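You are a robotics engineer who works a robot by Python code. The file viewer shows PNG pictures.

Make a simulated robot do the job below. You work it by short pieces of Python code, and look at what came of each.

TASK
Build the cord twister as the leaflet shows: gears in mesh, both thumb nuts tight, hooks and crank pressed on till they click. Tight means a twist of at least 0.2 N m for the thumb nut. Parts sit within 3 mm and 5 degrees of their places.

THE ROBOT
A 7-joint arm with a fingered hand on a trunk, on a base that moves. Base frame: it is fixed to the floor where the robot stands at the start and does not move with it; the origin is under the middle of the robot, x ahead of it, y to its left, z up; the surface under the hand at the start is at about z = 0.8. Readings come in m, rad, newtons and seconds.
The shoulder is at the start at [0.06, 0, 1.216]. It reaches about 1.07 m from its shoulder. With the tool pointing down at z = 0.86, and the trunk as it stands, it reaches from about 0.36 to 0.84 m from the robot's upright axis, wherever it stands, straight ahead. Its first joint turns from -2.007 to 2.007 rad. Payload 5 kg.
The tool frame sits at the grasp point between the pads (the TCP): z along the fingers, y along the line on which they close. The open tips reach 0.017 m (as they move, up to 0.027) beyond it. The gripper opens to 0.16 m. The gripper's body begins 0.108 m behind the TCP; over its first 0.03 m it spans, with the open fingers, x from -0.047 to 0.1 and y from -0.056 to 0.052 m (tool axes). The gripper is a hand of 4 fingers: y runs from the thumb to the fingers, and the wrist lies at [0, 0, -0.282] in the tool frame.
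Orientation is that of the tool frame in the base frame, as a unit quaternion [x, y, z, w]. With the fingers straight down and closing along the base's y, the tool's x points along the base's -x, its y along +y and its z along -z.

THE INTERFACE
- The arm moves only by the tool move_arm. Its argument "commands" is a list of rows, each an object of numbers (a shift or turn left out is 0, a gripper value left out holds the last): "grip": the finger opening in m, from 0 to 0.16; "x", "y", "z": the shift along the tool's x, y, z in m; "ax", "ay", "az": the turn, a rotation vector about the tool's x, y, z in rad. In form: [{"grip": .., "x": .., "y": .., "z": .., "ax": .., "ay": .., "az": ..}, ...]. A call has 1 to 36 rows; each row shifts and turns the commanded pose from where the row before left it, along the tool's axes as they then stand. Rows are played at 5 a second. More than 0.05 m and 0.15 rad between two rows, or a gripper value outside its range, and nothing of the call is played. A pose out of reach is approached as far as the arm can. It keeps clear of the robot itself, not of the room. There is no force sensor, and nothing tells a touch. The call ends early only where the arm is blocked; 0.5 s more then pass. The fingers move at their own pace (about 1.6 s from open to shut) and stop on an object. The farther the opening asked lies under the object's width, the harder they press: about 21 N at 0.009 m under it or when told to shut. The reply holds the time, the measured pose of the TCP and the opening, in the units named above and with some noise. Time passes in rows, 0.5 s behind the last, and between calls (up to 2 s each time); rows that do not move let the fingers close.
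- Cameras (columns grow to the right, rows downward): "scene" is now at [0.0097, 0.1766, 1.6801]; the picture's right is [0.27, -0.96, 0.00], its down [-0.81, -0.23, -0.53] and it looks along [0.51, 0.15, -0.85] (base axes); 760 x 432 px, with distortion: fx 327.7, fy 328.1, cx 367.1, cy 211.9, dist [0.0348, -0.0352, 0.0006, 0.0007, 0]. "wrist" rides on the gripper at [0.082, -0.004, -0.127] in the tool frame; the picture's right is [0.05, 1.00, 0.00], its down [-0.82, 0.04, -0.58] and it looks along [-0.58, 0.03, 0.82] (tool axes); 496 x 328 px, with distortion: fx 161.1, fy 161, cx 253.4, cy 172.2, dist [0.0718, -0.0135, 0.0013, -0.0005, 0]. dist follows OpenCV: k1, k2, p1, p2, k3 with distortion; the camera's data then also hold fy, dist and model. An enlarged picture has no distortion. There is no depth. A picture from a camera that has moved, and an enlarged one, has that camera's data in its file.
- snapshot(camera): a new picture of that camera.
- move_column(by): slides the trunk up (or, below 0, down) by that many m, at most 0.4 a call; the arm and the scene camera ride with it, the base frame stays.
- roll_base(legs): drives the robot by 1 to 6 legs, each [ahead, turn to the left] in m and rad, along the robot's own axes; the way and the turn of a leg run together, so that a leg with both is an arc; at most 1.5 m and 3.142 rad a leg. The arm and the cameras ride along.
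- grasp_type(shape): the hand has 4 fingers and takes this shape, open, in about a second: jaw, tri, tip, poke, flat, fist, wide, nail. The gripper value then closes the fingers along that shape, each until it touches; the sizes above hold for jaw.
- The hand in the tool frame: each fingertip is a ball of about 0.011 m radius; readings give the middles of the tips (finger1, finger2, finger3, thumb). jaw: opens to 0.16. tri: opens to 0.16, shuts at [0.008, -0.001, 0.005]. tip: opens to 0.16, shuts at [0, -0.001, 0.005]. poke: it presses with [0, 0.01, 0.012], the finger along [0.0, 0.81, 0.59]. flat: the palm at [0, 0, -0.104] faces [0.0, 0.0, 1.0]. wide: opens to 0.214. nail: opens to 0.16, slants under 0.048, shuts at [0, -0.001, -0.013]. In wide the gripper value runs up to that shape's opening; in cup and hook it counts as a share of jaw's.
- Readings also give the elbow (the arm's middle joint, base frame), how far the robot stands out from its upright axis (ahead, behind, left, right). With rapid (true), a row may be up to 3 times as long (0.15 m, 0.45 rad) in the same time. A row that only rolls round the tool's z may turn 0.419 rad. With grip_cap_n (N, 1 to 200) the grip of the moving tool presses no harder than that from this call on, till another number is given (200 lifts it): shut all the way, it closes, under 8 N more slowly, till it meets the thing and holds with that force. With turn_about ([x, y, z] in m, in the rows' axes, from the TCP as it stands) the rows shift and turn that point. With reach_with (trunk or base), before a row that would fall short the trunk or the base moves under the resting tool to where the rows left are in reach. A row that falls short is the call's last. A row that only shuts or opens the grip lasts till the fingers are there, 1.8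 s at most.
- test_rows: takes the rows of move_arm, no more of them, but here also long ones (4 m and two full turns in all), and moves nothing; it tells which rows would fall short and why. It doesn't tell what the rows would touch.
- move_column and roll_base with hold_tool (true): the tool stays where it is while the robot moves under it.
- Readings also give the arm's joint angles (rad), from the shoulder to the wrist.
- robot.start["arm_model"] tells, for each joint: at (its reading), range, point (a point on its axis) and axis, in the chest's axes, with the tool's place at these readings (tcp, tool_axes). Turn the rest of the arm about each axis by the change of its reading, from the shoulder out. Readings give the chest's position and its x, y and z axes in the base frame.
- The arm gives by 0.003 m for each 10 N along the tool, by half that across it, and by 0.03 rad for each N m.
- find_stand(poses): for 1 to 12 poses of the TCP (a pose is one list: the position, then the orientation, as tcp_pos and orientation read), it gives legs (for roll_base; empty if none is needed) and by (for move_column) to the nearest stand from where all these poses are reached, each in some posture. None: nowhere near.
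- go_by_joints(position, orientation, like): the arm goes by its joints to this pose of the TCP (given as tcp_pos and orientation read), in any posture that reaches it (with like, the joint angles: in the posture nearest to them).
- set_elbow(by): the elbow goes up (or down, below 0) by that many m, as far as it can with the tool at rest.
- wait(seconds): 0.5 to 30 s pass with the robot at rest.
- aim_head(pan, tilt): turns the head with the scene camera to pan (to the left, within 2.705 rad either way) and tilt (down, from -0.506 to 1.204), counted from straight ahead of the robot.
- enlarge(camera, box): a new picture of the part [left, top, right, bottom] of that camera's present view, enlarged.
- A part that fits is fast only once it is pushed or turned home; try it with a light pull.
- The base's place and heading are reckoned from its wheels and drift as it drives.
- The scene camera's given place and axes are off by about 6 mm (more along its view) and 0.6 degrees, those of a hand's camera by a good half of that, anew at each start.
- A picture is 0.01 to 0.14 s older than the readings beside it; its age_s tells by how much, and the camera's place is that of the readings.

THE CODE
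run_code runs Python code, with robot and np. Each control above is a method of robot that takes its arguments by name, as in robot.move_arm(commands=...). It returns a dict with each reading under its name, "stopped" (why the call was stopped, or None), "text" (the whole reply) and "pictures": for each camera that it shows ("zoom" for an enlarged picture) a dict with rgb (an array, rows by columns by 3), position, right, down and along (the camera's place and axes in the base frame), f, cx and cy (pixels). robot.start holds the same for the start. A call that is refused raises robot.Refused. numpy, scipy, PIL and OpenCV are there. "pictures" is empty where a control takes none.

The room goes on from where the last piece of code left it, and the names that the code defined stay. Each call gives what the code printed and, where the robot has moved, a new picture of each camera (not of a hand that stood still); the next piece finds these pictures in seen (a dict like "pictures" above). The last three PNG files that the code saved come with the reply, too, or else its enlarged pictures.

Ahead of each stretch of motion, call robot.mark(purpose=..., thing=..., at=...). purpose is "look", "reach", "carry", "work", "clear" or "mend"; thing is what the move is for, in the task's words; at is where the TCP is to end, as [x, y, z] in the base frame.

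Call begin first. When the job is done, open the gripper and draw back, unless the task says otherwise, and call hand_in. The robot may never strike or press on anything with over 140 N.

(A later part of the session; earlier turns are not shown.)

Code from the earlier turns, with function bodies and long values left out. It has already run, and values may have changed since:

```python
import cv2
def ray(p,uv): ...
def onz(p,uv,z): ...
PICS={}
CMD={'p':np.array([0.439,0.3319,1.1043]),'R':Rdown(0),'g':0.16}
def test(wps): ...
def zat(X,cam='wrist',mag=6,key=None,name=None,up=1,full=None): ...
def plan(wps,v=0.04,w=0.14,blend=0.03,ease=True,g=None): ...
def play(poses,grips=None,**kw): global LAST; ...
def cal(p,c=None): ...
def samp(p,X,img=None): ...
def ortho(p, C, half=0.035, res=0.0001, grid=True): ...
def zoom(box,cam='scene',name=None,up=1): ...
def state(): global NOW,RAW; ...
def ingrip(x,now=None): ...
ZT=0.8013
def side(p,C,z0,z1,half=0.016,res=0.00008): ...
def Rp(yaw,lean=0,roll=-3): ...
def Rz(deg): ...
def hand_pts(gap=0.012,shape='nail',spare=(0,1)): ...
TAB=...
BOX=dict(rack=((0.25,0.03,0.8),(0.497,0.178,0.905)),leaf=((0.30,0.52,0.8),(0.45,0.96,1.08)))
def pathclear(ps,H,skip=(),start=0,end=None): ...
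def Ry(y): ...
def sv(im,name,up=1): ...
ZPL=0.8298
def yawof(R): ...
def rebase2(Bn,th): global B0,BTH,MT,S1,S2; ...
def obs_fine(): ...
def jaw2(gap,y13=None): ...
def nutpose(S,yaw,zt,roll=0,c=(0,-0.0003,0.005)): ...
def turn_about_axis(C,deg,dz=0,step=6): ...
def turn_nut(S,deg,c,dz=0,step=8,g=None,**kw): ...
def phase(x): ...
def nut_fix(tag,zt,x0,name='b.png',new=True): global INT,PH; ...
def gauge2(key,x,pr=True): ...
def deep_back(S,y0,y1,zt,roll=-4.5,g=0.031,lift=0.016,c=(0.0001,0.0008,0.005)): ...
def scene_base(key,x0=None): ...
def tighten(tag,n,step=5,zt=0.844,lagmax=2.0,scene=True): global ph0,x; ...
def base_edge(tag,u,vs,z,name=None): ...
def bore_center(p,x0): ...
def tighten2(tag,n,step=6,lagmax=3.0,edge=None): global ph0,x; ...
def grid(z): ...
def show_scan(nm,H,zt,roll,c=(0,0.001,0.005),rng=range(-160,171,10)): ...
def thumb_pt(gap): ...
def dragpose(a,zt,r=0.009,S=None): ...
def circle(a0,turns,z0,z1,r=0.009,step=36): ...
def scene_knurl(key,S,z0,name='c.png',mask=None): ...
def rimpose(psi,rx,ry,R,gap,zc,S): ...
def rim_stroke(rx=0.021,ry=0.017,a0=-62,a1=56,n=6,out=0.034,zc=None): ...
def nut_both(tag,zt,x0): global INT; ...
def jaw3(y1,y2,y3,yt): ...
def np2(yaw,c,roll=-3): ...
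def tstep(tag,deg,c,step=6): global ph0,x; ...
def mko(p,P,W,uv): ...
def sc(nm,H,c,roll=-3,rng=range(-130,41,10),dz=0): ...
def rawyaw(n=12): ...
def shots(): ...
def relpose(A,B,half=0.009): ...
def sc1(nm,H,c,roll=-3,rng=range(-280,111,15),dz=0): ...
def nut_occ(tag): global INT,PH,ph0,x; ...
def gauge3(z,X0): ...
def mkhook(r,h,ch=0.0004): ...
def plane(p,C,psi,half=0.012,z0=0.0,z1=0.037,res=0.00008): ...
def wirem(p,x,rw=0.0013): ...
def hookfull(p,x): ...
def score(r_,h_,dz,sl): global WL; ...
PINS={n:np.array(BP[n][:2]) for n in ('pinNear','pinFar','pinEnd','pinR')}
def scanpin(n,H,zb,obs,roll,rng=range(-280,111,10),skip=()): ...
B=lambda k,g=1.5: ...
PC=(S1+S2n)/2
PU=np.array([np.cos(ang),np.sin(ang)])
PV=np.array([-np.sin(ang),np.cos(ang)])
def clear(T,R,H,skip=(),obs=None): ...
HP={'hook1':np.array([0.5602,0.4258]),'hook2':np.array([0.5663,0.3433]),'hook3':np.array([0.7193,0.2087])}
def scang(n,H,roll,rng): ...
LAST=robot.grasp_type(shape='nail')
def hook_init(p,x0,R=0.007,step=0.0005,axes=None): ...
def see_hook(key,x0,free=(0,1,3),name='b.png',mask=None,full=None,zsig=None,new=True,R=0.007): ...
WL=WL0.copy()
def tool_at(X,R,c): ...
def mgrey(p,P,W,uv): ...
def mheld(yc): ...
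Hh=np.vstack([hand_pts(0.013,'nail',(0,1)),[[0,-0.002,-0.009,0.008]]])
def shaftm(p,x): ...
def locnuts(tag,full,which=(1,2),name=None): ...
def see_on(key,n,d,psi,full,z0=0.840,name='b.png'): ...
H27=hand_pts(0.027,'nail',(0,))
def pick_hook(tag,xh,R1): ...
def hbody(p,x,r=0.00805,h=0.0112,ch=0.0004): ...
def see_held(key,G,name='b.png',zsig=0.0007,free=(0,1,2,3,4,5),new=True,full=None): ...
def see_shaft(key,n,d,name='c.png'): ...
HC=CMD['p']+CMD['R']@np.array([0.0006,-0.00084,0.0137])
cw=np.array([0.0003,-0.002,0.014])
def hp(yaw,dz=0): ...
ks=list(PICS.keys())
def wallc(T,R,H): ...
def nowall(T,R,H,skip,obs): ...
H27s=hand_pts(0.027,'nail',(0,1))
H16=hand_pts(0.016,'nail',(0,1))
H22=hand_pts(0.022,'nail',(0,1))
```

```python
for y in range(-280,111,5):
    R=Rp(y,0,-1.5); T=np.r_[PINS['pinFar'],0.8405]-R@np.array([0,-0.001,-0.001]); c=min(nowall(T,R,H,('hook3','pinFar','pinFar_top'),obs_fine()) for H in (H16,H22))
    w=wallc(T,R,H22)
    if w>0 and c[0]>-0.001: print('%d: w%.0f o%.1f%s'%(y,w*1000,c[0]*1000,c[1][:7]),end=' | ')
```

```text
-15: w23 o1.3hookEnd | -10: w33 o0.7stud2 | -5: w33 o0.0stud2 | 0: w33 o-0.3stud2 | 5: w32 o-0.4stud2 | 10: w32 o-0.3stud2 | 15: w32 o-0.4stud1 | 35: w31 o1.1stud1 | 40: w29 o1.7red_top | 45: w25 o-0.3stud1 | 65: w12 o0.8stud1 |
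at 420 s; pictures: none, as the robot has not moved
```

```python
print(WL*1000)
def hookpts(xy,spin,zb=0.838):
    P=[]
    for a,b in zip(WL[:-1],WL[1:]):
        for f in np.linspace(0,1,4): P.append(a+(b-a)*f)
    return np.array(P)@Rz(spin).T+np.r_[xy,zb]
WIRES={'w1':hookpts(PINS['pinNear'],145),'w2':hookpts(PINS['pinEnd'],-95)}
def obs2():
    o=obs_fine()
    for k in ('hookNear','hookEnd','hookFar'):
        if k in o: o[k]=tuple(o[k][:3])+(0.8495,)
    return o
def dense(gap,shape,spare):
    H=hand_pts(gap,shape,spare); out=[H]
    n=len(H)//7
    for i in range(n):
        c=H[7*i:7*i+7]; out.append((c[:-1]+c[1:])/2)
    return np.vstack(out)
def allc(T,R,H,skip=(),obs=None,lim=0.008):
    obs=obs2() if obs is None else obs
    W=T+H[:,:3]@R.T; best={}
    for k,(x,y,r,zt) in obs.items():
        if k in skip: continue
        best[k]=(np.sqrt(np.maximum(np.hypot(W[:,0]-x,W[:,1]-y)-r,0)**2+np.maximum(W[:,2]-zt,0)**2)-H[:,3]).min()
    for k,P in WIRES.items():
        if k not in skip: best[k]=(np.linalg.norm(W[:,None]-P[None],axis=2)-H[:,3:4]-0.0013).min()
    u=np.abs((W[:,:2]-PC)@PU); v=np.abs((W[:,:2]-PC)@PV)
    best['plate']=min((np.sqrt(np.maximum(u-a,0)**2+np.maximum(v-b,0)**2+np.maximum(W[:,2]-zt,0)**2)-H[:,3]).min() for a,b,zt in ((0.053,0.0835,ZPL),(0.058,0.088,0.813)))
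    best['wall']=wallc(T,R,H)
    return ' '.join('%s %.1f'%(k,v*1000) for k,v in sorted(best.items(),key=lambda kv:kv[1]) if v<lim)
D16=np.vstack([dense(0.016,'nail',(0,1)),dense(0.022,'nail',(0,1))]); D3=dense(0.006,'nail',(0,1)); D3b=dense(0.006,'nail',(2,))
sk=('hook3','pinFar','pinFar_top')
for y in (-10,0,10,36,40,44,62,65,68,71):
    R=Rp(y,0,-1.5); T=np.r_[PINS['pinFar'],0.8425]-R@np.array([0,-0.001,-0.001]); print('place',y,allc(T,R,D16,sk))
for y in (-10,0,8,16,24,32,40,48):
    R=Rp(y,0,-1.5); T=np.r_[PINS['pinFar'],0.845]-R@np.array([0,-0.001,0]); print('press',y,allc(T,R,D3,sk),'|| cap8',allc(T,R,D3b,sk))
print(LAST['text'][:1500])
```

```text
[[ 0.      0.     14.5   ]
 [ 0.      0.     17.4   ]
 [ 5.0883  0.     23.0205]
 [ 5.9835  0.     25.7553]
 [ 5.5024  0.     28.5925]
 [ 3.7555  0.     30.8793]
 [ 1.1449  0.     32.0898]
 [-1.7292  0.     31.9454]
 [-4.2055  0.     30.4795]
 [-5.7144  0.     28.0292]
 [-5.9088  0.     25.1581]]
place -10 stud2 2.5
place 0 stud2 1.6
place 10 stud2 1.7 stud1 7.2
place 36 stud1 3.1 red_top 3.4 stud2 8.0
place 40 red_top 3.5 stud1 7.5
place 44 stud1 1.6 red_top 4.0 plate 7.7
place 62 stud1 -2.0
place 65 stud1 1.6 knob 7.0
place 68 stud1 5.8 knob 5.8 w1 6.2 hookNear 8.0
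place 71 w1 3.8 knob 4.6 hookNear 6.8
press -10 stud2 7.9 || cap8 plate 7.8 stud2 7.9
press 0 stud2 7.1 || cap8 plate 5.5 stud2 7.1
press 8 stud2 7.1 || cap8 stud1 2.8 plate 4.8 stud2 7.1
press 16 stud1 1.0 stud2 7.6 || cap8 stud1 -9.4 plate 4.8 stud2 7.6
press 24 stud1 -2.7 || cap8 stud1 -9.4 plate 4.8
press 32 stud1 0.1 || cap8 stud1 -7.0 plate 5.0
press 40  || cap8 stud1 4.7 plate 4.8
press 48 stud1 -0.7 || cap8 stud1 -8.5 plate 4.8
t: 419.8
tcp_pos: [0.6778, 0.32, 0.857]
orientation: [-0.67, 0.742, 0.011, -0.01]
opening: 0.0271
shape: nail
fingertips: [[0.0301, 0.1233, -0.0142], [-0.0002, 0.0236, -0.0118], [-0.0303, 0.1217, -0.0125], [0.0007, -0.0258, -0.0148]]
joint angles: [-0.19, 1.201, 0.557, 1.094, -0.929, 1.201, -2.602]
elbow: [0.4196, 0.0904, 1.3268]
joints allow a turn about the tool's z of: [6.283, -0.349]
trunk travel left (down, up): [-0.825, 0.165]
robot x, y, heading: [-0.0015, 0.0032, 0.004]
stands out: [0.772, 0.302, 0.384, 0.345]
chest position: [0.0011, -0.0001, 1.2154]
chest axes: [[1.0, 0.0, -0.0001], [0.0, 1.0, -0.0002], [0.0001, 0.0002, 1.0]]
head pan, tilt: [0.276, 1.007]
at 420 s; pictures: none, as the robot has not moved
```

```python
full=robot.snapshot(camera='wrist')['pictures']['wrist']
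z=zat((0.80,0.21,ZT),key='W_wall',full=full,mag=3)
p=cal(z)
im=ortho(p,(0.795,0.21,ZT),half=0.04,res=0.0001)
n=400
for x in np.arange(0.76,0.835,0.005):
    v=int(n-(x-0.795)/0.0001); cv2.line(im,(0,v),(15,v),(0,255,255)); cv2.putText(im,'%.3f'%x,(18,v+4),0,0.4,(0,255,255))
sv(np.clip(im*1.5,0,255).astype(np.uint8),'a.png')
zs=zat((0.80,0.21,ZT),cam='scene',key='S_wall'); ps=cal(zs)
im=ortho(ps,(0.795,0.21,ZT),half=0.08,res=0.0002)
for x in np.arange(0.72,0.875,0.01):
    v=int(n-(x-0.795)/0.0002); cv2.line(im,(0,v),(15,v),(0,255,255)); cv2.putText(im,'%.3f'%x,(18,v+4),0,0.4,(0,255,255))
sv(np.clip(im*1.3,0,255).astype(np.uint8),'b.png')
```

```text
at 420 s; pictures: a.png, b.png
```

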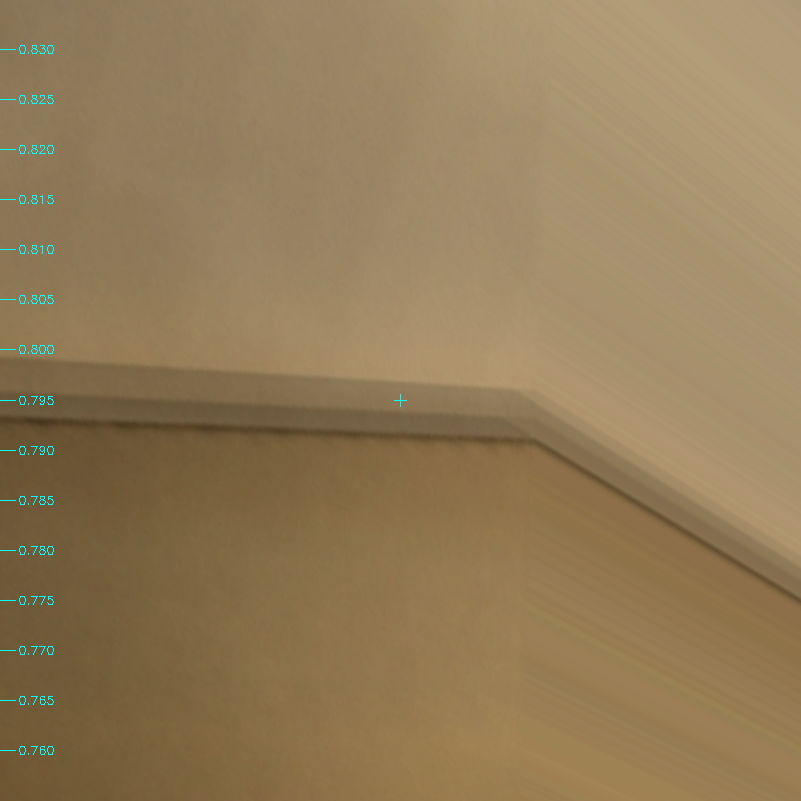

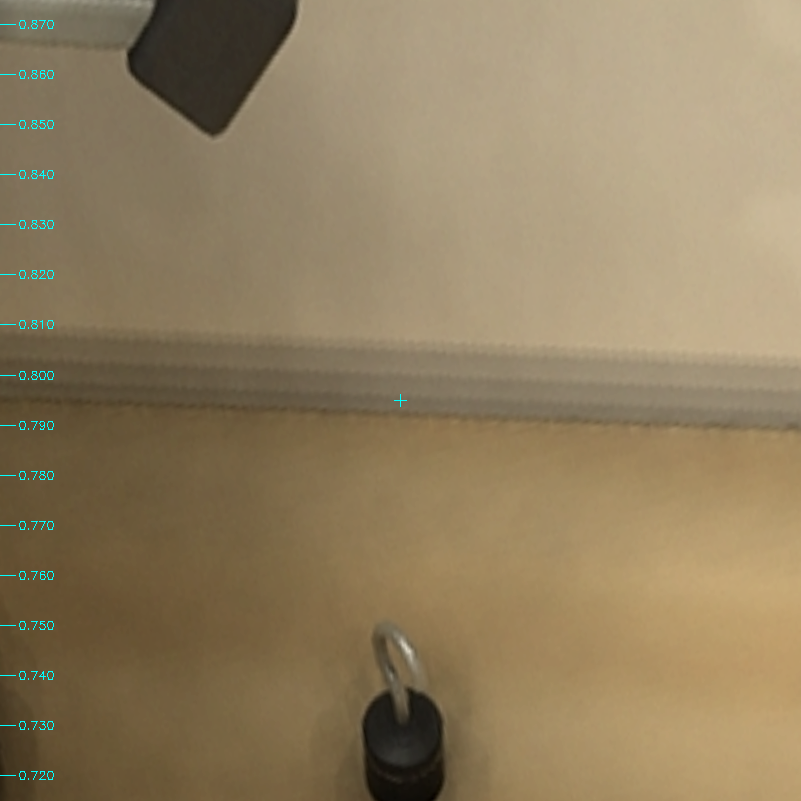

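```python
print([ (k,round(z['f'])) for k,z in PICS.items() if z['f']<500])
fw=robot.snapshot(camera='wrist')['pictures']['wrist']; fs=robot.snapshot(camera='scene')['pictures']['scene']
def wallim(p,off,y0=0.0,y1=0.7,z0=0.80,z1=1.15,res=0.001):
    yy=np.arange(y1,y0,-res); zz=np.arange(z1,z0,-res)
    X=np.stack(np.broadcast_arrays(0.783+off+0.0392*yy[None,:],yy[None,:],zz[:,None]),-1)
    return samp(p,X)
a=wallim(cal(fw),0.01); b=wallim(cal(fs),0.01)
from scipy.ndimage import gaussian_filter
def hpf(a,s1=2,s2=25):
    g=np.log(a.mean(2)+1); return gaussian_filter(g,s1)-gaussian_filter(g,s2)
sv(np.vstack([np.clip(a,0,255),np.clip(b,0,255)]).astype(np.uint8),'a.png')
sv(np.repeat(np.clip(128+np.vstack([hpf(a),hpf(b)])*4000,0,255).astype(np.uint8)[...,None],3,2),'b.png')
```

```text
[('S0_full', 328), ('W0_full', 161), ('Wa_full', 161), ('Sa_full', 328), ('Wb_full', 161), ('Sb_full', 328), ('Wc_full', 161), ('Wd_full', 161), ('Wk_hand', 483), ('Wp_full', 161), ('Ws_full', 161), ('Wt_full', 161), ('Waq_full', 161), ('Was_full', 161), ('Wau_full', 161), ('Way_full', 161), ('Wbb_knob', 479), ('Wbc_base', 499), ('Wbd_base', 324), ('Wbh_full', 161), ('Wcv_edge', 487), ('Wcv0_edge', 494), ('Wcv1_edge', 491), ('Wcv2_edge', 492), ('Wcw0_edge', 494), ('Wcw1_edge', 495), ('Wcw2_edge', 497), ('Wcw3_edge', 496), ('Wcw4_edge', 495), ('Wcw5_edge', 492), ('Wcx0_edge', 492), ('WcyL_edge', 492), ('WcyF_edge', 492), ('Wdo_nut', 485), ('Wdq_nut', 481)]
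at 420 s; pictures: a.png, b.png
```

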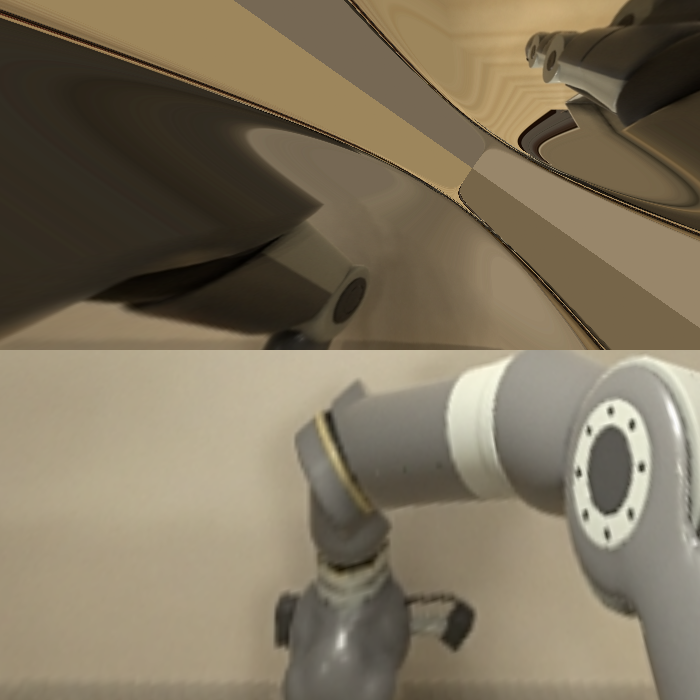

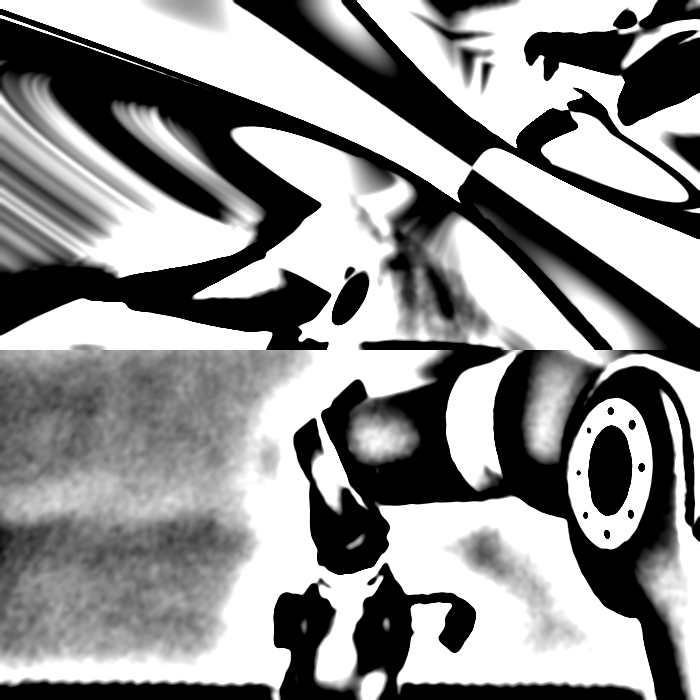

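```python
z=zoom([600,285,727,357],cam='scene',name='a.png',up=1.5); PICS['S_skirt']=z
z2=zoom([60,110,250,218],cam='scene',name='b.png',up=1.5); PICS['S_skirt2']=z2
```

```text
at 420 s; pictures: a.png, b.png
```

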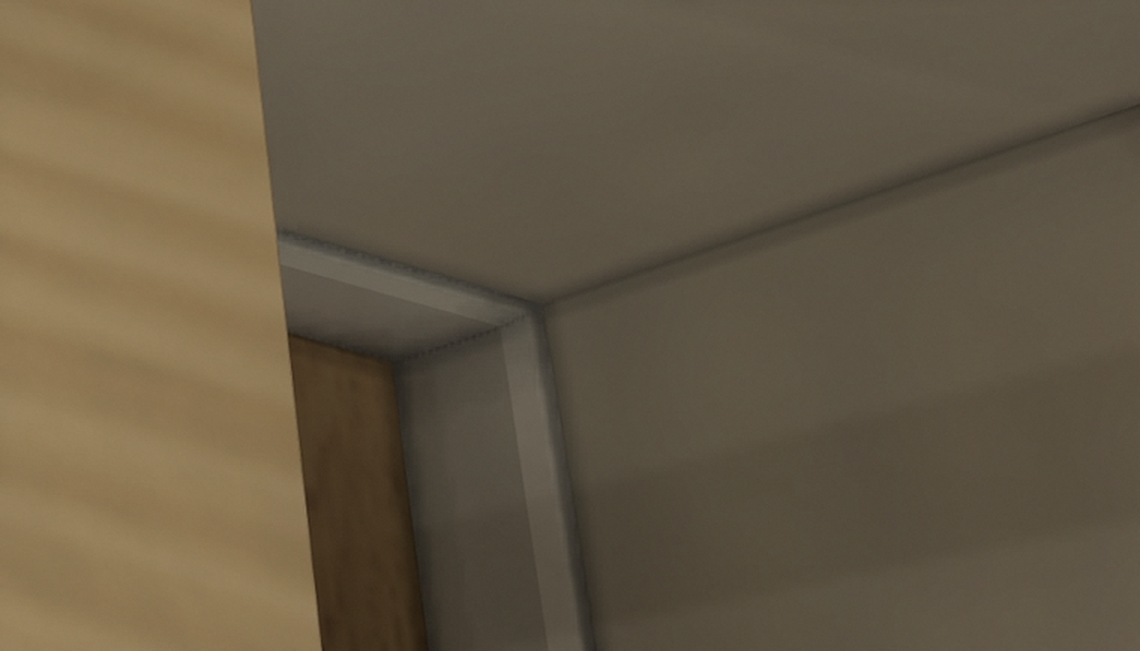

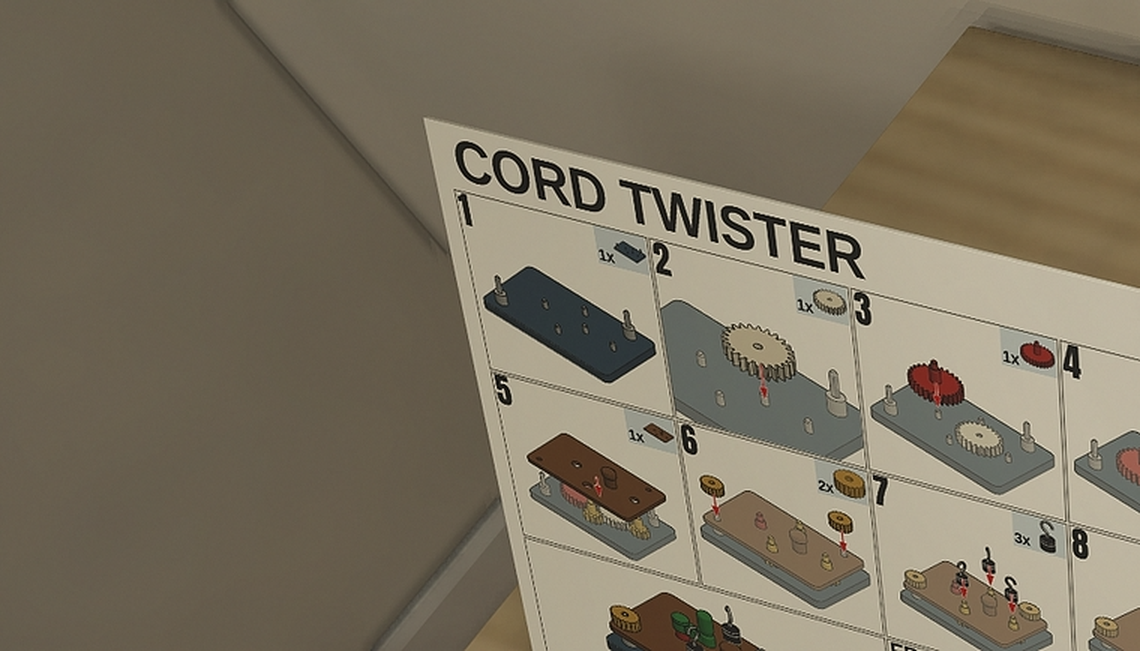

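```python
p=cal(PICS['S_skirt'])
f=onz(p,np.array([394,361])/1.5,0.0); print('floor corner',f, 'rel edge',f[0]-(0.783+0.0392*f[1]))
o,d=ray(p,np.array([499,328])/1.5); s=((f[:2]-o[:2])@d[:2])/(d[:2]@d[:2]); top=o+d*s; print('top of skirting corner',top)
for uv in ((541,308),(277,232)):
    w=onz(p,np.array(uv)/1.5,top[2]); print('wall',w,'rel edge',w[0]-(0.783+0.0392*w[1]))
for uv in ((251,2),(321,648)):
    print('table right edge',onz(p,np.array(uv)/1.5,ZT))
zz=zoom([565,170,692,242],cam='scene',name='a.png',up=1.5); PICS['S_tc']=zz
print('left far table corner',onz(cal(PICS['S_skirt2']),np.array([969,27])/1.5,ZT))
```

```text
floor corner [ 0.7385 -1.046   0.    ] rel edge -0.0035340738888054446
top of skirting corner [ 0.7379 -1.0464  0.083 ]
wall [ 0.7564 -1.0716  0.083 ] rel edge 0.015409068223238509
wall [ 0.763  -0.9325  0.083 ] rel edge 0.01653290549942521
table right edge [ 0.503  -0.4368  0.8013]
table right edge [ 0.295  -0.4288  0.8013]
left far table corner [0.8219 0.9892 0.8013]
at 420 s; pictures: a.png
```

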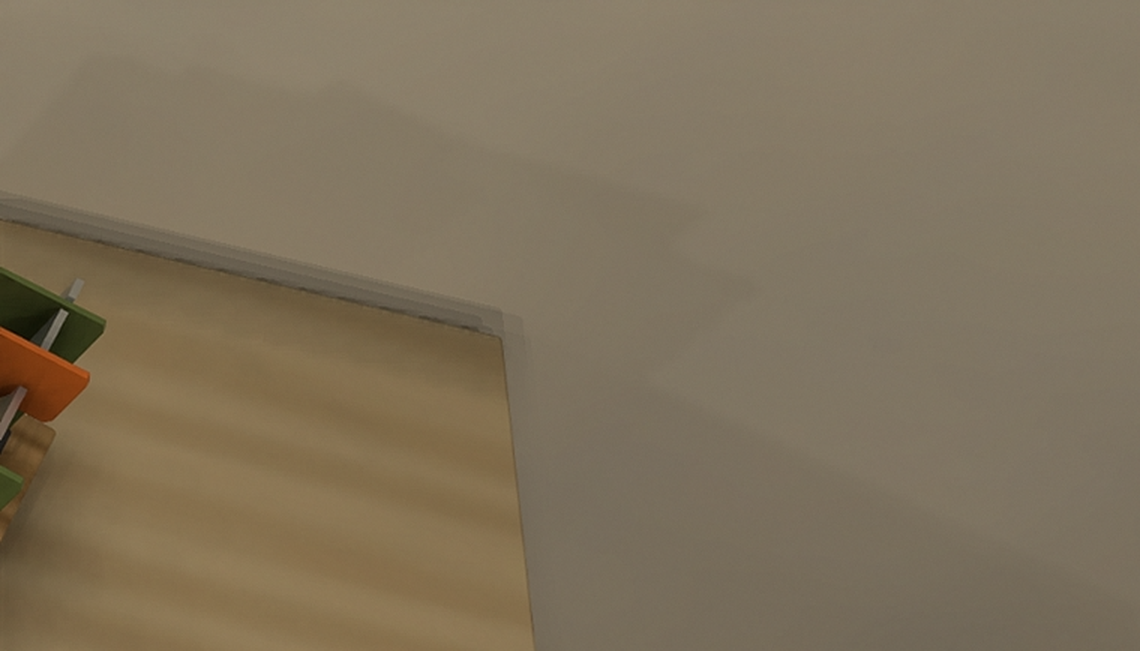

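```python
WOFF=0.013
def _clear(T,R,H,skip=(),obs=None):
    W=T+H[:,:3]@R.T; r=H[:,3]; best=[]
    for k,(x,y,rad,zt) in (TAB if obs is None else obs).items():
        if k in skip: continue
        dh=np.maximum(np.hypot(W[:,0]-x,W[:,1]-y)-rad,0); dz=np.maximum(W[:,2]-zt,0); best.append(((np.hypot(dh,dz)-r).min(),k))
    for k,(a,b) in BOX.items():
        best.append(((np.linalg.norm(np.maximum(np.maximum(np.array(a)-W,W-np.array(b)),0),axis=1)-r).min(),k))
    best.append(((0.783+0.0392*W[:,1]+WOFF-W[:,0]-r).min(),'wall'))
    return min(best)
def realclear(ps,H,skip=()):
    off=NOW[0]-CMD['p']; c0=dict(CMD); CMD['p']=CMD['p']+off
    c=pathclear([(p+off,R) for p,R in ps],H,skip); CMD.update(c0); return c
R1=Rp(66,0,-1.5)
pt=tool_at(np.r_[HP['hook3'],ZT],R1,(-0.0002,-0.0016,0.014))
p0=CMD['p'].copy()
wps=[(p0+[-0.002,-0.025,0.022],Rp(82,0,-1.5),0.025),(pt+[-0.002,0.0,0.05],R1,0.04),(pt,R1,0.02)]
ps=plan(wps,blend=0.02)
print(len(ps),realclear(ps,H27s,('hook3',)))
for p,R in ps: print(p.round(4),round(yawof(R),1),allc(p+NOW[0]-CMD['p'],R,H27s,('hook3',),lim=0.012))
print(test(wps))
```

```text
7 (np.float64(0.005068411726476332), 'wall', 6)
[0.68   0.31   0.8629] 83.3 
[0.6828 0.2862 0.8749] 80.5 
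[0.699  0.2505 0.8702] 73.8 
[0.7152 0.2159 0.8624] 67.0 wall 7.2
[0.7194 0.2085 0.8434] 66.0 wall 3.3
[0.7201 0.2085 0.8236] 66.0 wall 2.5
[0.7205 0.2085 0.8138] 66.0 wall 2.1 plate 10.0
Traceback (most recent call last):
  File "code260", line 21, in <module>
    print(test(wps))
          ~~~~^^^^^
  File "code11", line 14, in test
    for q,Q in wps: rows.append(row(p,R,q,Q)); p,R=np.array(q),Q
        ^^^
ValueError: too many values to unpack (expected 2)
at 420 s; pictures: none, as the robot has not moved
```

```python
t=test(ps); print(t[:300])
robot.mark(purpose='reach',thing='third hook',at=[0.718,0.209,0.801])
play(ps)
xh3=see_hook('Wh3a',np.r_[HP['hook3'],ZT,np.radians(41),0,0],R=0.003)
```

```text
every row is in reach
fingertips at the last pose, as now bent (base frame): [[0.593, 0.232, 0.834], [0.696, 0.219, 0.829], [0.619, 0.286, 0.833], [0.742, 0.198, 0.83]]
t 421.7 tcp [0.7172, 0.2075, 0.8151] yaw 66.17 zax [-0.0315  0.0081] open 0.027 stopped None
  q [-0.035, 1.255, 0.517, 1.091, -0.897, 1.126, -2.44] tips [[0.0299, 0.124, -0.0155], [-0.0002, 0.0236, -0.0118], [-0.0297, 0.1241, -0.0151], [0.0007, -0.0258, -0.0148]]
  cmd [0.7205 0.2085 0.8138]  cam-cmd [-2.6 -1.2  2.8] read-cmd [-3.3 -1.   1.3] rot err [-0.15  0.39  0.17] chest z 1.2165
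Wh3a xyz [719.54 207.57 801.3 ] spin 41.12 tilt [0. 0.] n 82 med 0.31 px inl 0.79 in tool [-0.35 -1.49 13.9 ]
at 422 s; pictures: scene, wrist, b.png
```

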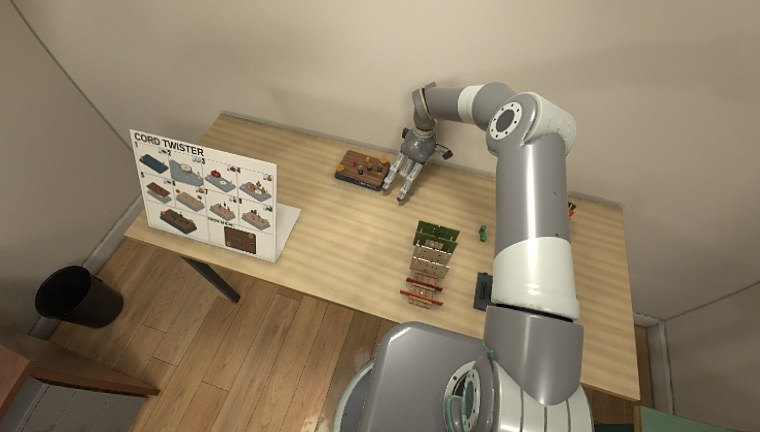

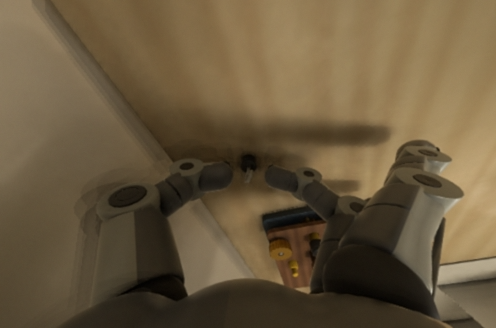

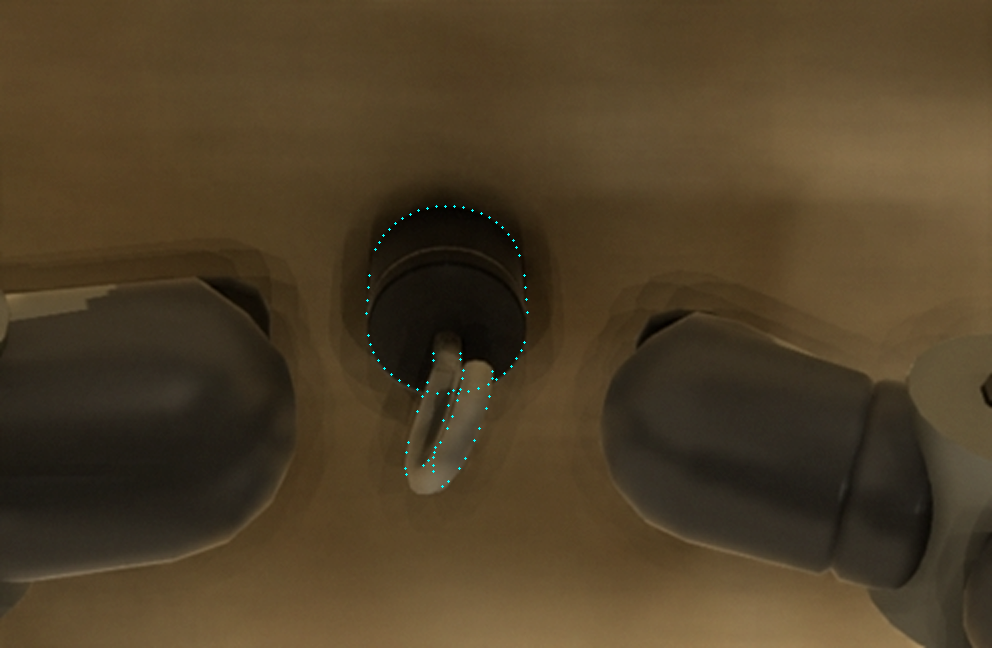

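```python
full=robot.snapshot(camera='wrist')['pictures']['wrist']
b=zat(np.r_[PINS['pinEnd'],0.845],key='Wh3a_h2',full=full)
sv(np.clip(cv2.resize(b['rgb'],None,fx=2,fy=2,interpolation=cv2.INTER_CUBIC)*1.8,0,255).astype(np.uint8),'a.png')
a=zat((0.668,0.33,0.83),cam='scene',key='Sh3a',name='c.png',up=1.5)
p=cal(a)
sv(np.hstack([np.clip(side(p,PINS[n],0.822,0.878,half=0.018,res=0.0001)*1.6,0,255).astype(np.uint8) for n in ('pinNear','pinEnd','pinFar')]),'b.png')
```

```text
at 422 s; pictures: a.png, c.png, b.png
```

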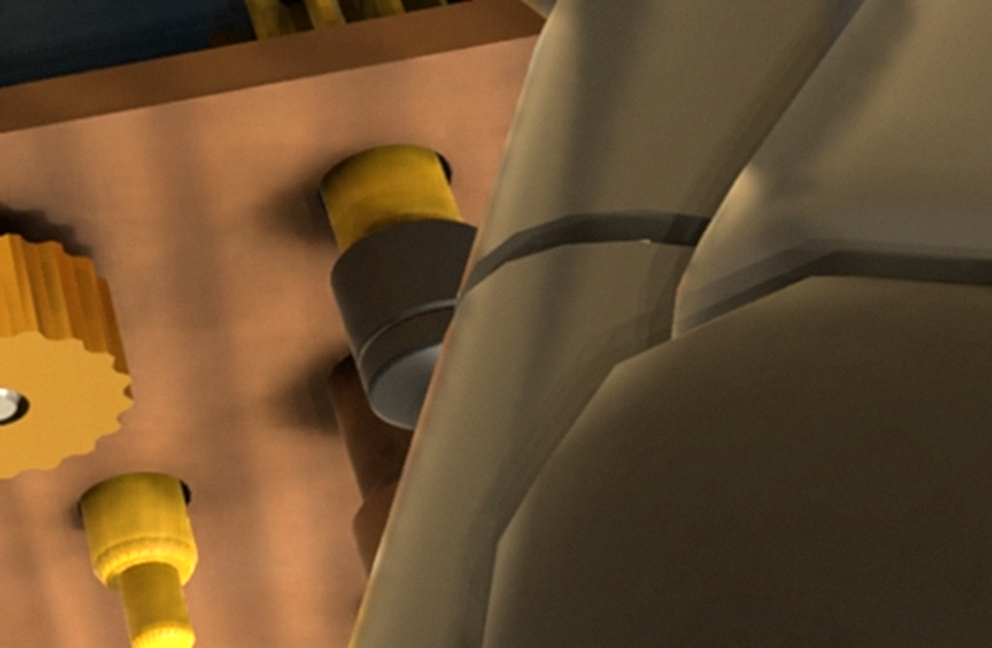

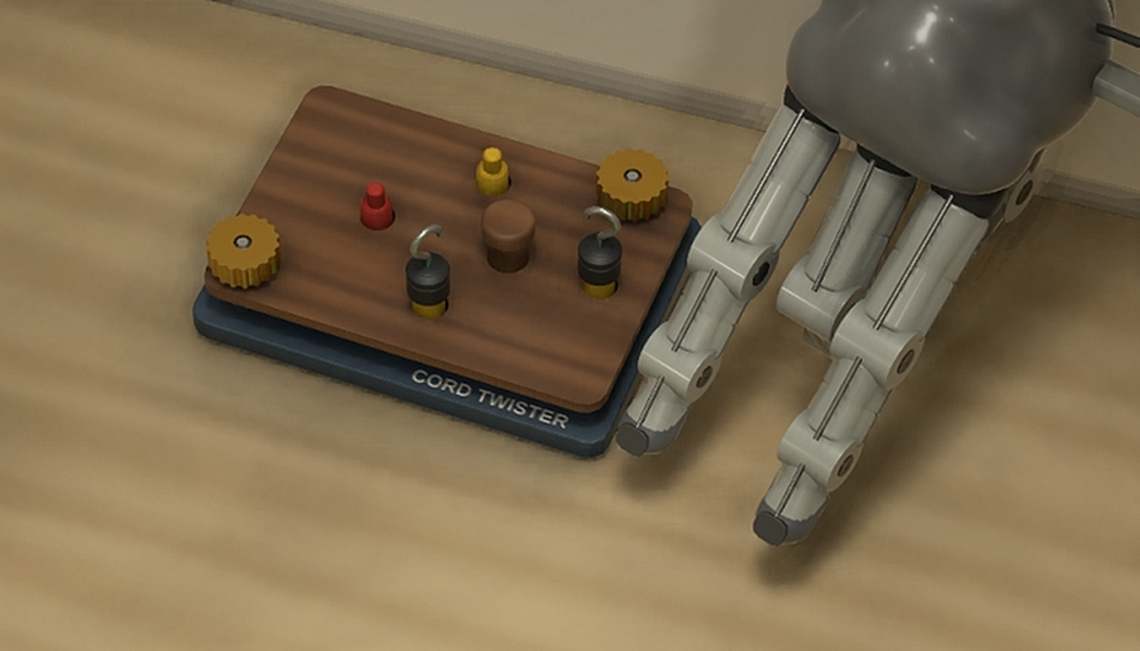

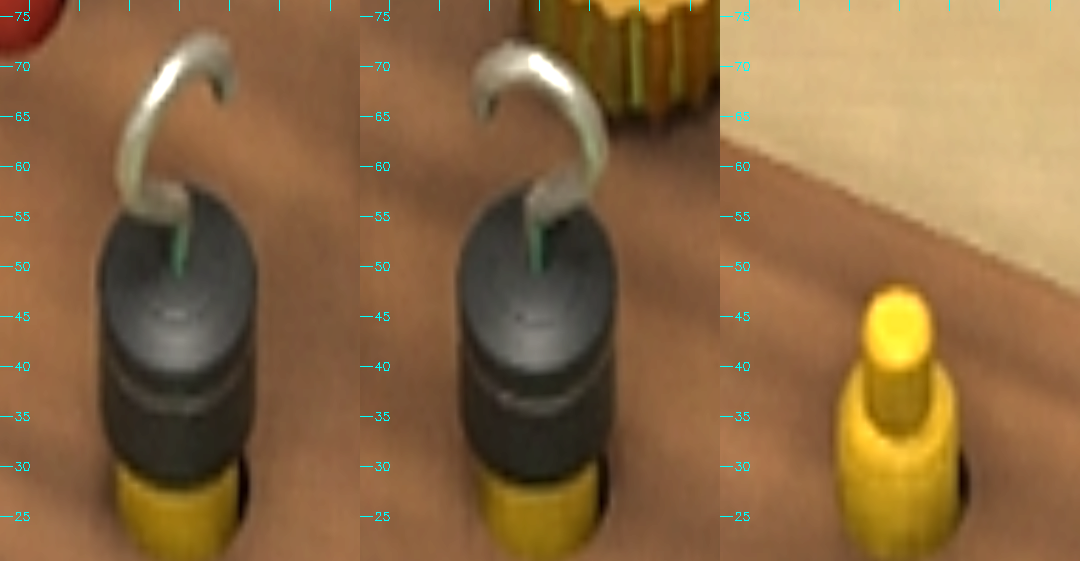

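```python
pg=tool_at(np.r_[xh3[:2],ZT],R1,(-0.0002,-0.0016,-0.0013)); print(allc(pg+NOW[0]-CMD['p'],R1,H27s,('hook3',),lim=0.012))
robot.mark(purpose='reach',thing='third hook',at=list((pg+NOW[0]-CMD['p']).round(4)))
y3=pick_hook('h3b',xh3,R1)
```

```text
wall 2.2 plate 5.9
t 424.2 tcp [0.7167, 0.2101, 0.8016] yaw 66.17 zax [-0.0304  0.0064] open 0.0113 stopped None
  q [-0.04, 1.281, 0.511, 1.08, -0.897, 1.108, -2.433] tips [[0.0307, 0.1133, -0.0065], [0.0008, 0.0155, -0.0124], [-0.0295, 0.1119, -0.0048], [0.0006, -0.0192, -0.0139]]
  cmd [0.7201 0.2088 0.7986]  cam-cmd [-3.3  0.4  3.4] read-cmd [-3.4  1.3  3. ] rot err [-0.14  0.38  0.14] chest z 1.2165
Wh3b xyz [719.39 208.02 801.3 ] spin 40.48 tilt [-0. -0.] n 64 med 0.47 px inl 0.64 in tool [ 0.6  -2.07 -0.51]
at 424 s; pictures: scene, wrist, b.png
```

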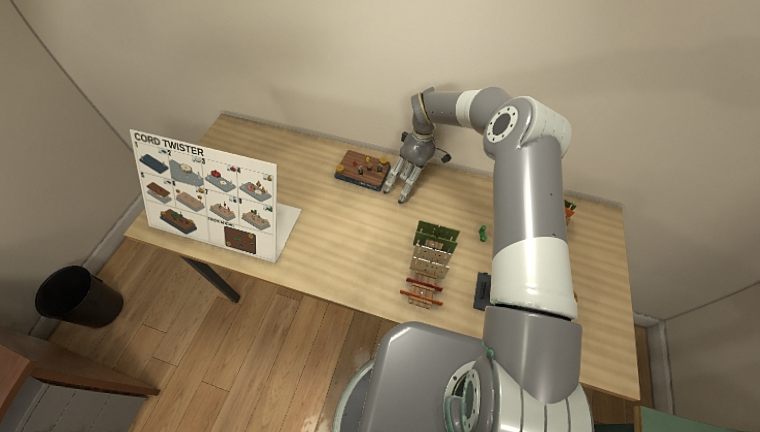

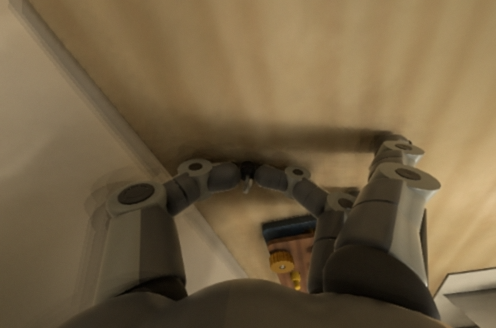

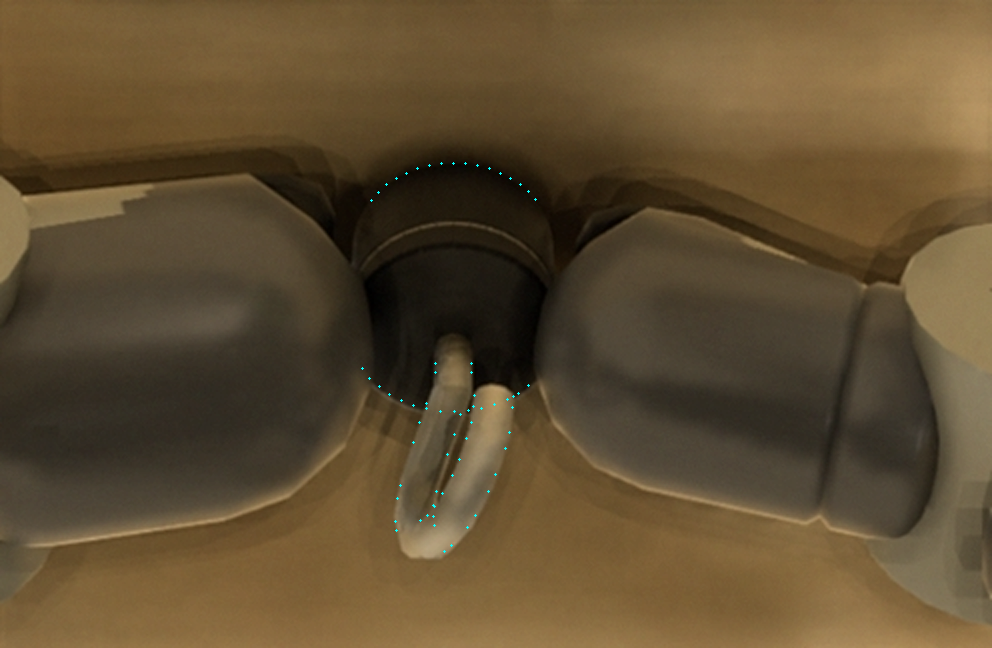

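```python
G3=ingrip(y3); print(G3[0]*1000)
R2=Rp(68,0,-1.5); off=np.array([0.003,-0.0008,-0.0024])
pa=np.r_[PINS['pinFar'],0.8495]-R2@G3[0]+off
p0=CMD['p'].copy()
pre=[(p0+[0,0,0.006],R1),(p0+[0,0,0.014],R1)]
c0=dict(CMD); CMD['p'],CMD['R']=pre[-1]
ps=plan([(p0+[-0.001,0.004,0.075],R1,0.025),(pa+[0,-0.004,0.03],R2,0.035),(pa,R2,0.015)],blend=0.025); CMD.update(c0)
ps=pre+ps
Hc=np.vstack([hand_pts(0.016,'nail',(0,1)),Hh[-1:]])
print(len(ps),realclear(ps,Hc,('hook3','pinFar','hookNear','hookEnd')))
for p,R in ps: print(p.round(4),round(yawof(R),1),allc(p+NOW[0]-CMD['p'],R,D16[:len(D16)//2],('hook3',),lim=0.012))
```

```text
[ 0.6011 -2.0718 -0.5102]
12 (np.float64(0.005884008919121681), 'plate', 0)
[0.7201 0.2088 0.8046] 66.0 wall 4.5 plate 7.9
[0.7201 0.2088 0.8126] 66.0 wall 4.5 plate 9.7
[0.7199 0.2096 0.8242] 66.0 wall 4.7 plate 11.9
[0.7195 0.2111 0.8473] 66.0 wall 5.2
[0.7191 0.2197 0.8685] 66.0 wall 5.9
[0.7188 0.2509 0.8743] 66.5 wall 7.2
[0.7186 0.2834 0.875 ] 66.9 wall 8.5
[0.7184 0.3159 0.8756] 67.3 wall 9.8
[0.7182 0.3483 0.8763] 67.8 wall 11.1
[0.7181 0.3678 0.8672] 68.0 wall 11.8
[0.7181 0.3702 0.8535] 68.0 w1 11.1 wall 11.9
[0.7181 0.3711 0.8466] 68.0 stud1 9.2 w1 9.4 knob 9.6 pinFar_top 11.0 wall 12.0
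at 424 s; pictures: none, as the robot has not moved
```

```python
robot.mark(purpose='carry',thing='third hook',at=[0.715,0.372,0.842])
play(ps)
full=robot.snapshot(camera='wrist')['pictures']['wrist']
yh=see_held('Wh3c',G3,full=full,free=(0,1,3))
d=locnuts('h3c',full)
sh=see_shaft('Wh3c','pinFar',d)
print('hook - shaft',((yh[:3]-sh[:3])*1000).round(2))
```

```text
t 427.1 tcp [0.7163, 0.3711, 0.8483] yaw 67.82 zax [-0.0311  0.0104] open 0.011 stopped None
  q [-0.356, 1.4, 0.492, 0.639, -0.906, 1.421, -2.505] tips [[0.03, 0.1129, -0.0047], [0.0008, 0.0155, -0.0124], [-0.0299, 0.11, -0.0042], [0.0006, -0.0192, -0.0139]]
  cmd [0.7181 0.3711 0.8466]  cam-cmd [-2.7  1.6  2.1] read-cmd [-1.8 -0.   1.7] rot err [-0.09  0.53 -0.21] chest z 1.2165
Wh3c xyz [718.1  370.31 848.41] spin 41.99 tilt [0.11 0.07] n 66 med 0.39 px inl 0.80 in tool [ 0.68 -1.97 -0.51]
1 need at least one array to concatenate
nut 2 shift [ 1.53 -1.34] phase 19.2 n 138 med 0.58 px inl 0.57 | free z [ 1.84 -1.11 -1.23]
base shift [ 1.81 -1.13 -1.09] n 138 med 0.29 px inl 0.97
shaft xyz [717.97 370.08 836.91] spin 0.00 tilt [0. 0.] n 35 med 0.16 px inl 0.80 rel. to nominal [-0.63  0.61]
hook - shaft [ 0.12  0.22 11.51]
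at 427 s; pictures: scene, wrist, b.png, c.png
```

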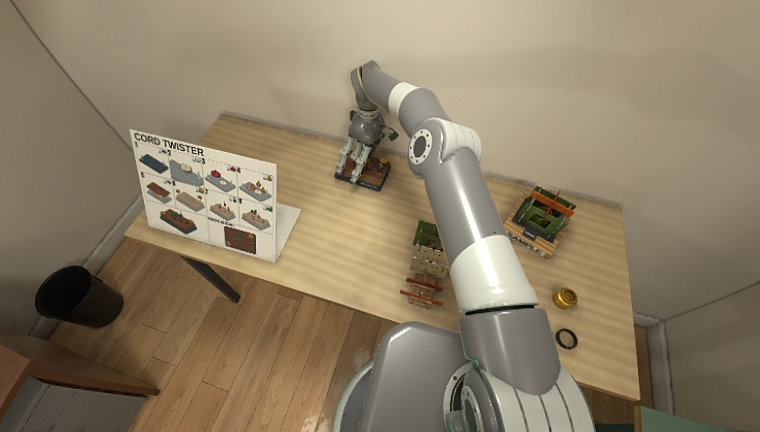

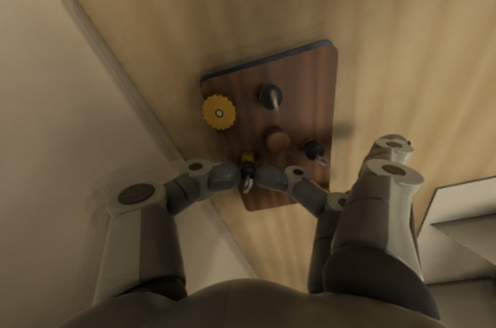

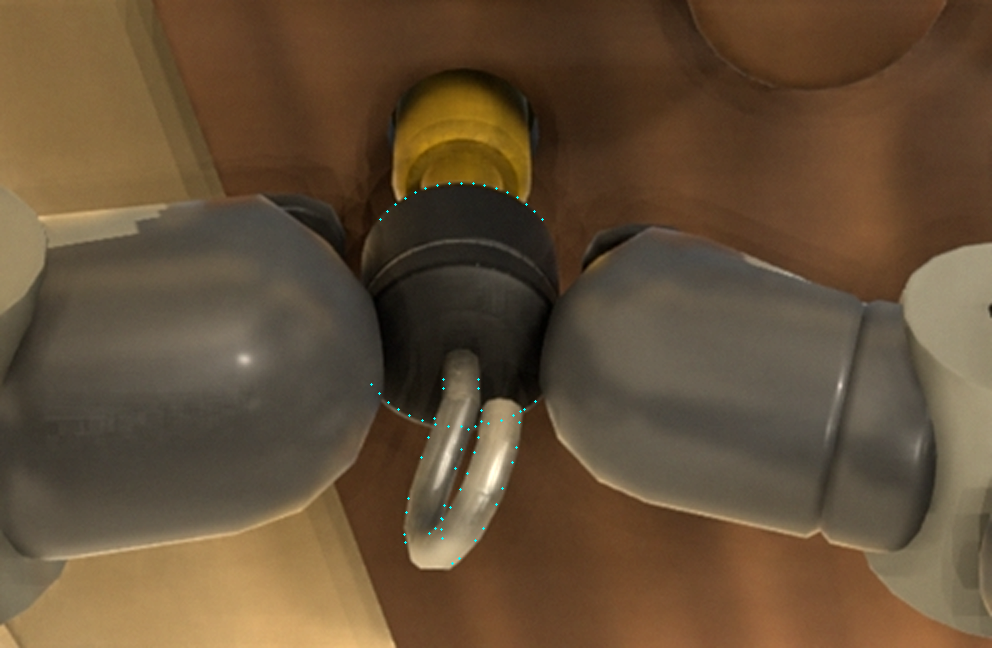

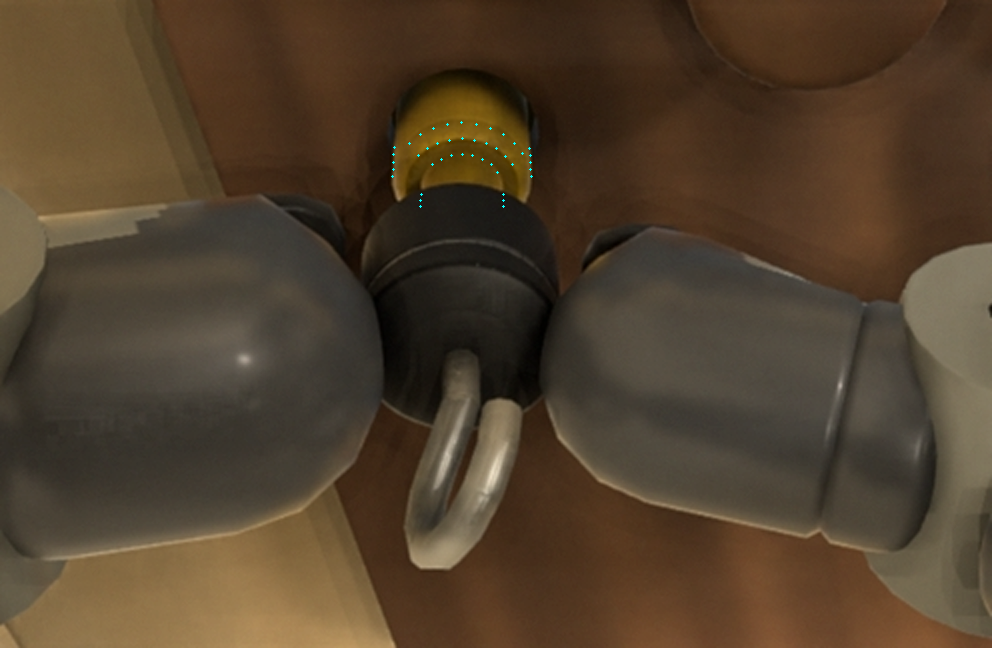

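```python
p0=CMD['p'].copy(); dl=np.array([-0.0001,-0.0002,0])
play([(p0+dl+[0,0,-0.004],R2),(p0+dl+[0,0,-0.0085],R2)])
full=robot.snapshot(camera='wrist')['pictures']['wrist']
d=locnuts('h3d',full,which=(2,))
y=see_on('Wh3d','pinFar',d,42,full)
```

```text
t 427.9 tcp [0.7167, 0.3716, 0.841] yaw 67.82 zax [-0.0311  0.0104] open 0.0111 stopped None
  q [-0.356, 1.412, 0.492, 0.635, -0.904, 1.408, -2.501] tips [[0.03, 0.1129, -0.0047], [0.0008, 0.0155, -0.0124], [-0.0299, 0.11, -0.0042], [0.0006, -0.0192, -0.0139]]
  cmd [0.718  0.3709 0.8381]  cam-cmd [-2.4 -0.4  3. ] read-cmd [-1.3  0.7  2.9] rot err [-0.11  0.37 -0.16] chest z 1.2165
nut 2 shift [ 2.2  -1.19] phase 19.7 n 138 med 0.22 px inl 1.00 | free z [ 2.27 -1.13 -0.28]
base shift [ 2.27 -1.13 -0.28] n 138 med 0.12 px inl 0.99
Wh3d xyz [718.25 369.54 840.72] spin 41.93 tilt [0. 0.] n 63 med 0.28 px inl 0.78 | bottom above shoulder 2.66 mm, sideways 0.79 in tool [ 0.56 -1.99 -0.26]
at 428 s; pictures: scene, wrist, b.png
```

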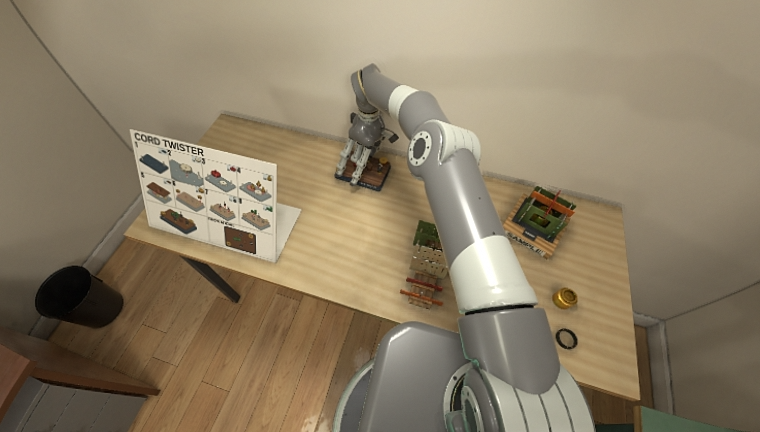

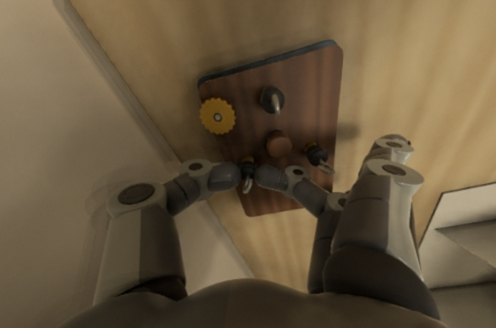

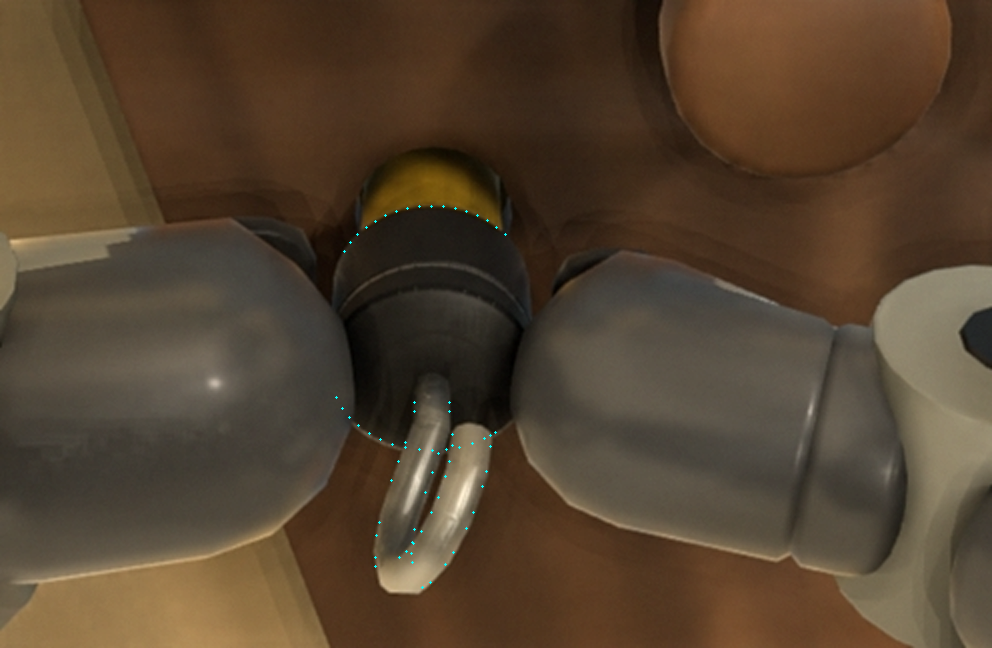

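```python
print(HC,cw)
X3=np.r_[NOW[0]+NOW[1]@np.array([0.0006,-0.002,-0.0003])]
offs=CMD['p']-NOW[0]; offs[2]=-0.0018
def wp(yaw,zt): R=Rp(yaw,0,-1.5); return X3-R@np.array([cw[0],cw[1],zt])+offs,R
ps=[wp(66,0.005),wp(59,0.011),wp(51,0.0145),wp(44,0.0145),wp(42,0.0145)]
for p,R in ps: print(p.round(4),allc(p-offs,R,dense(0.022,'nail',(0,1)),sk))
```

```text
[0.6823 0.3188 0.8387] [ 0.0003 -0.002   0.014 ]
[0.718  0.3707 0.8437] stud1 4.1 knob 8.0
[0.7183 0.3708 0.8497] stud1 3.8
[0.7186 0.3709 0.8532] stud1 7.1
[0.7187 0.371  0.8532] 
[0.7188 0.371  0.8532]
at 428 s; pictures: none, as the robot has not moved
```

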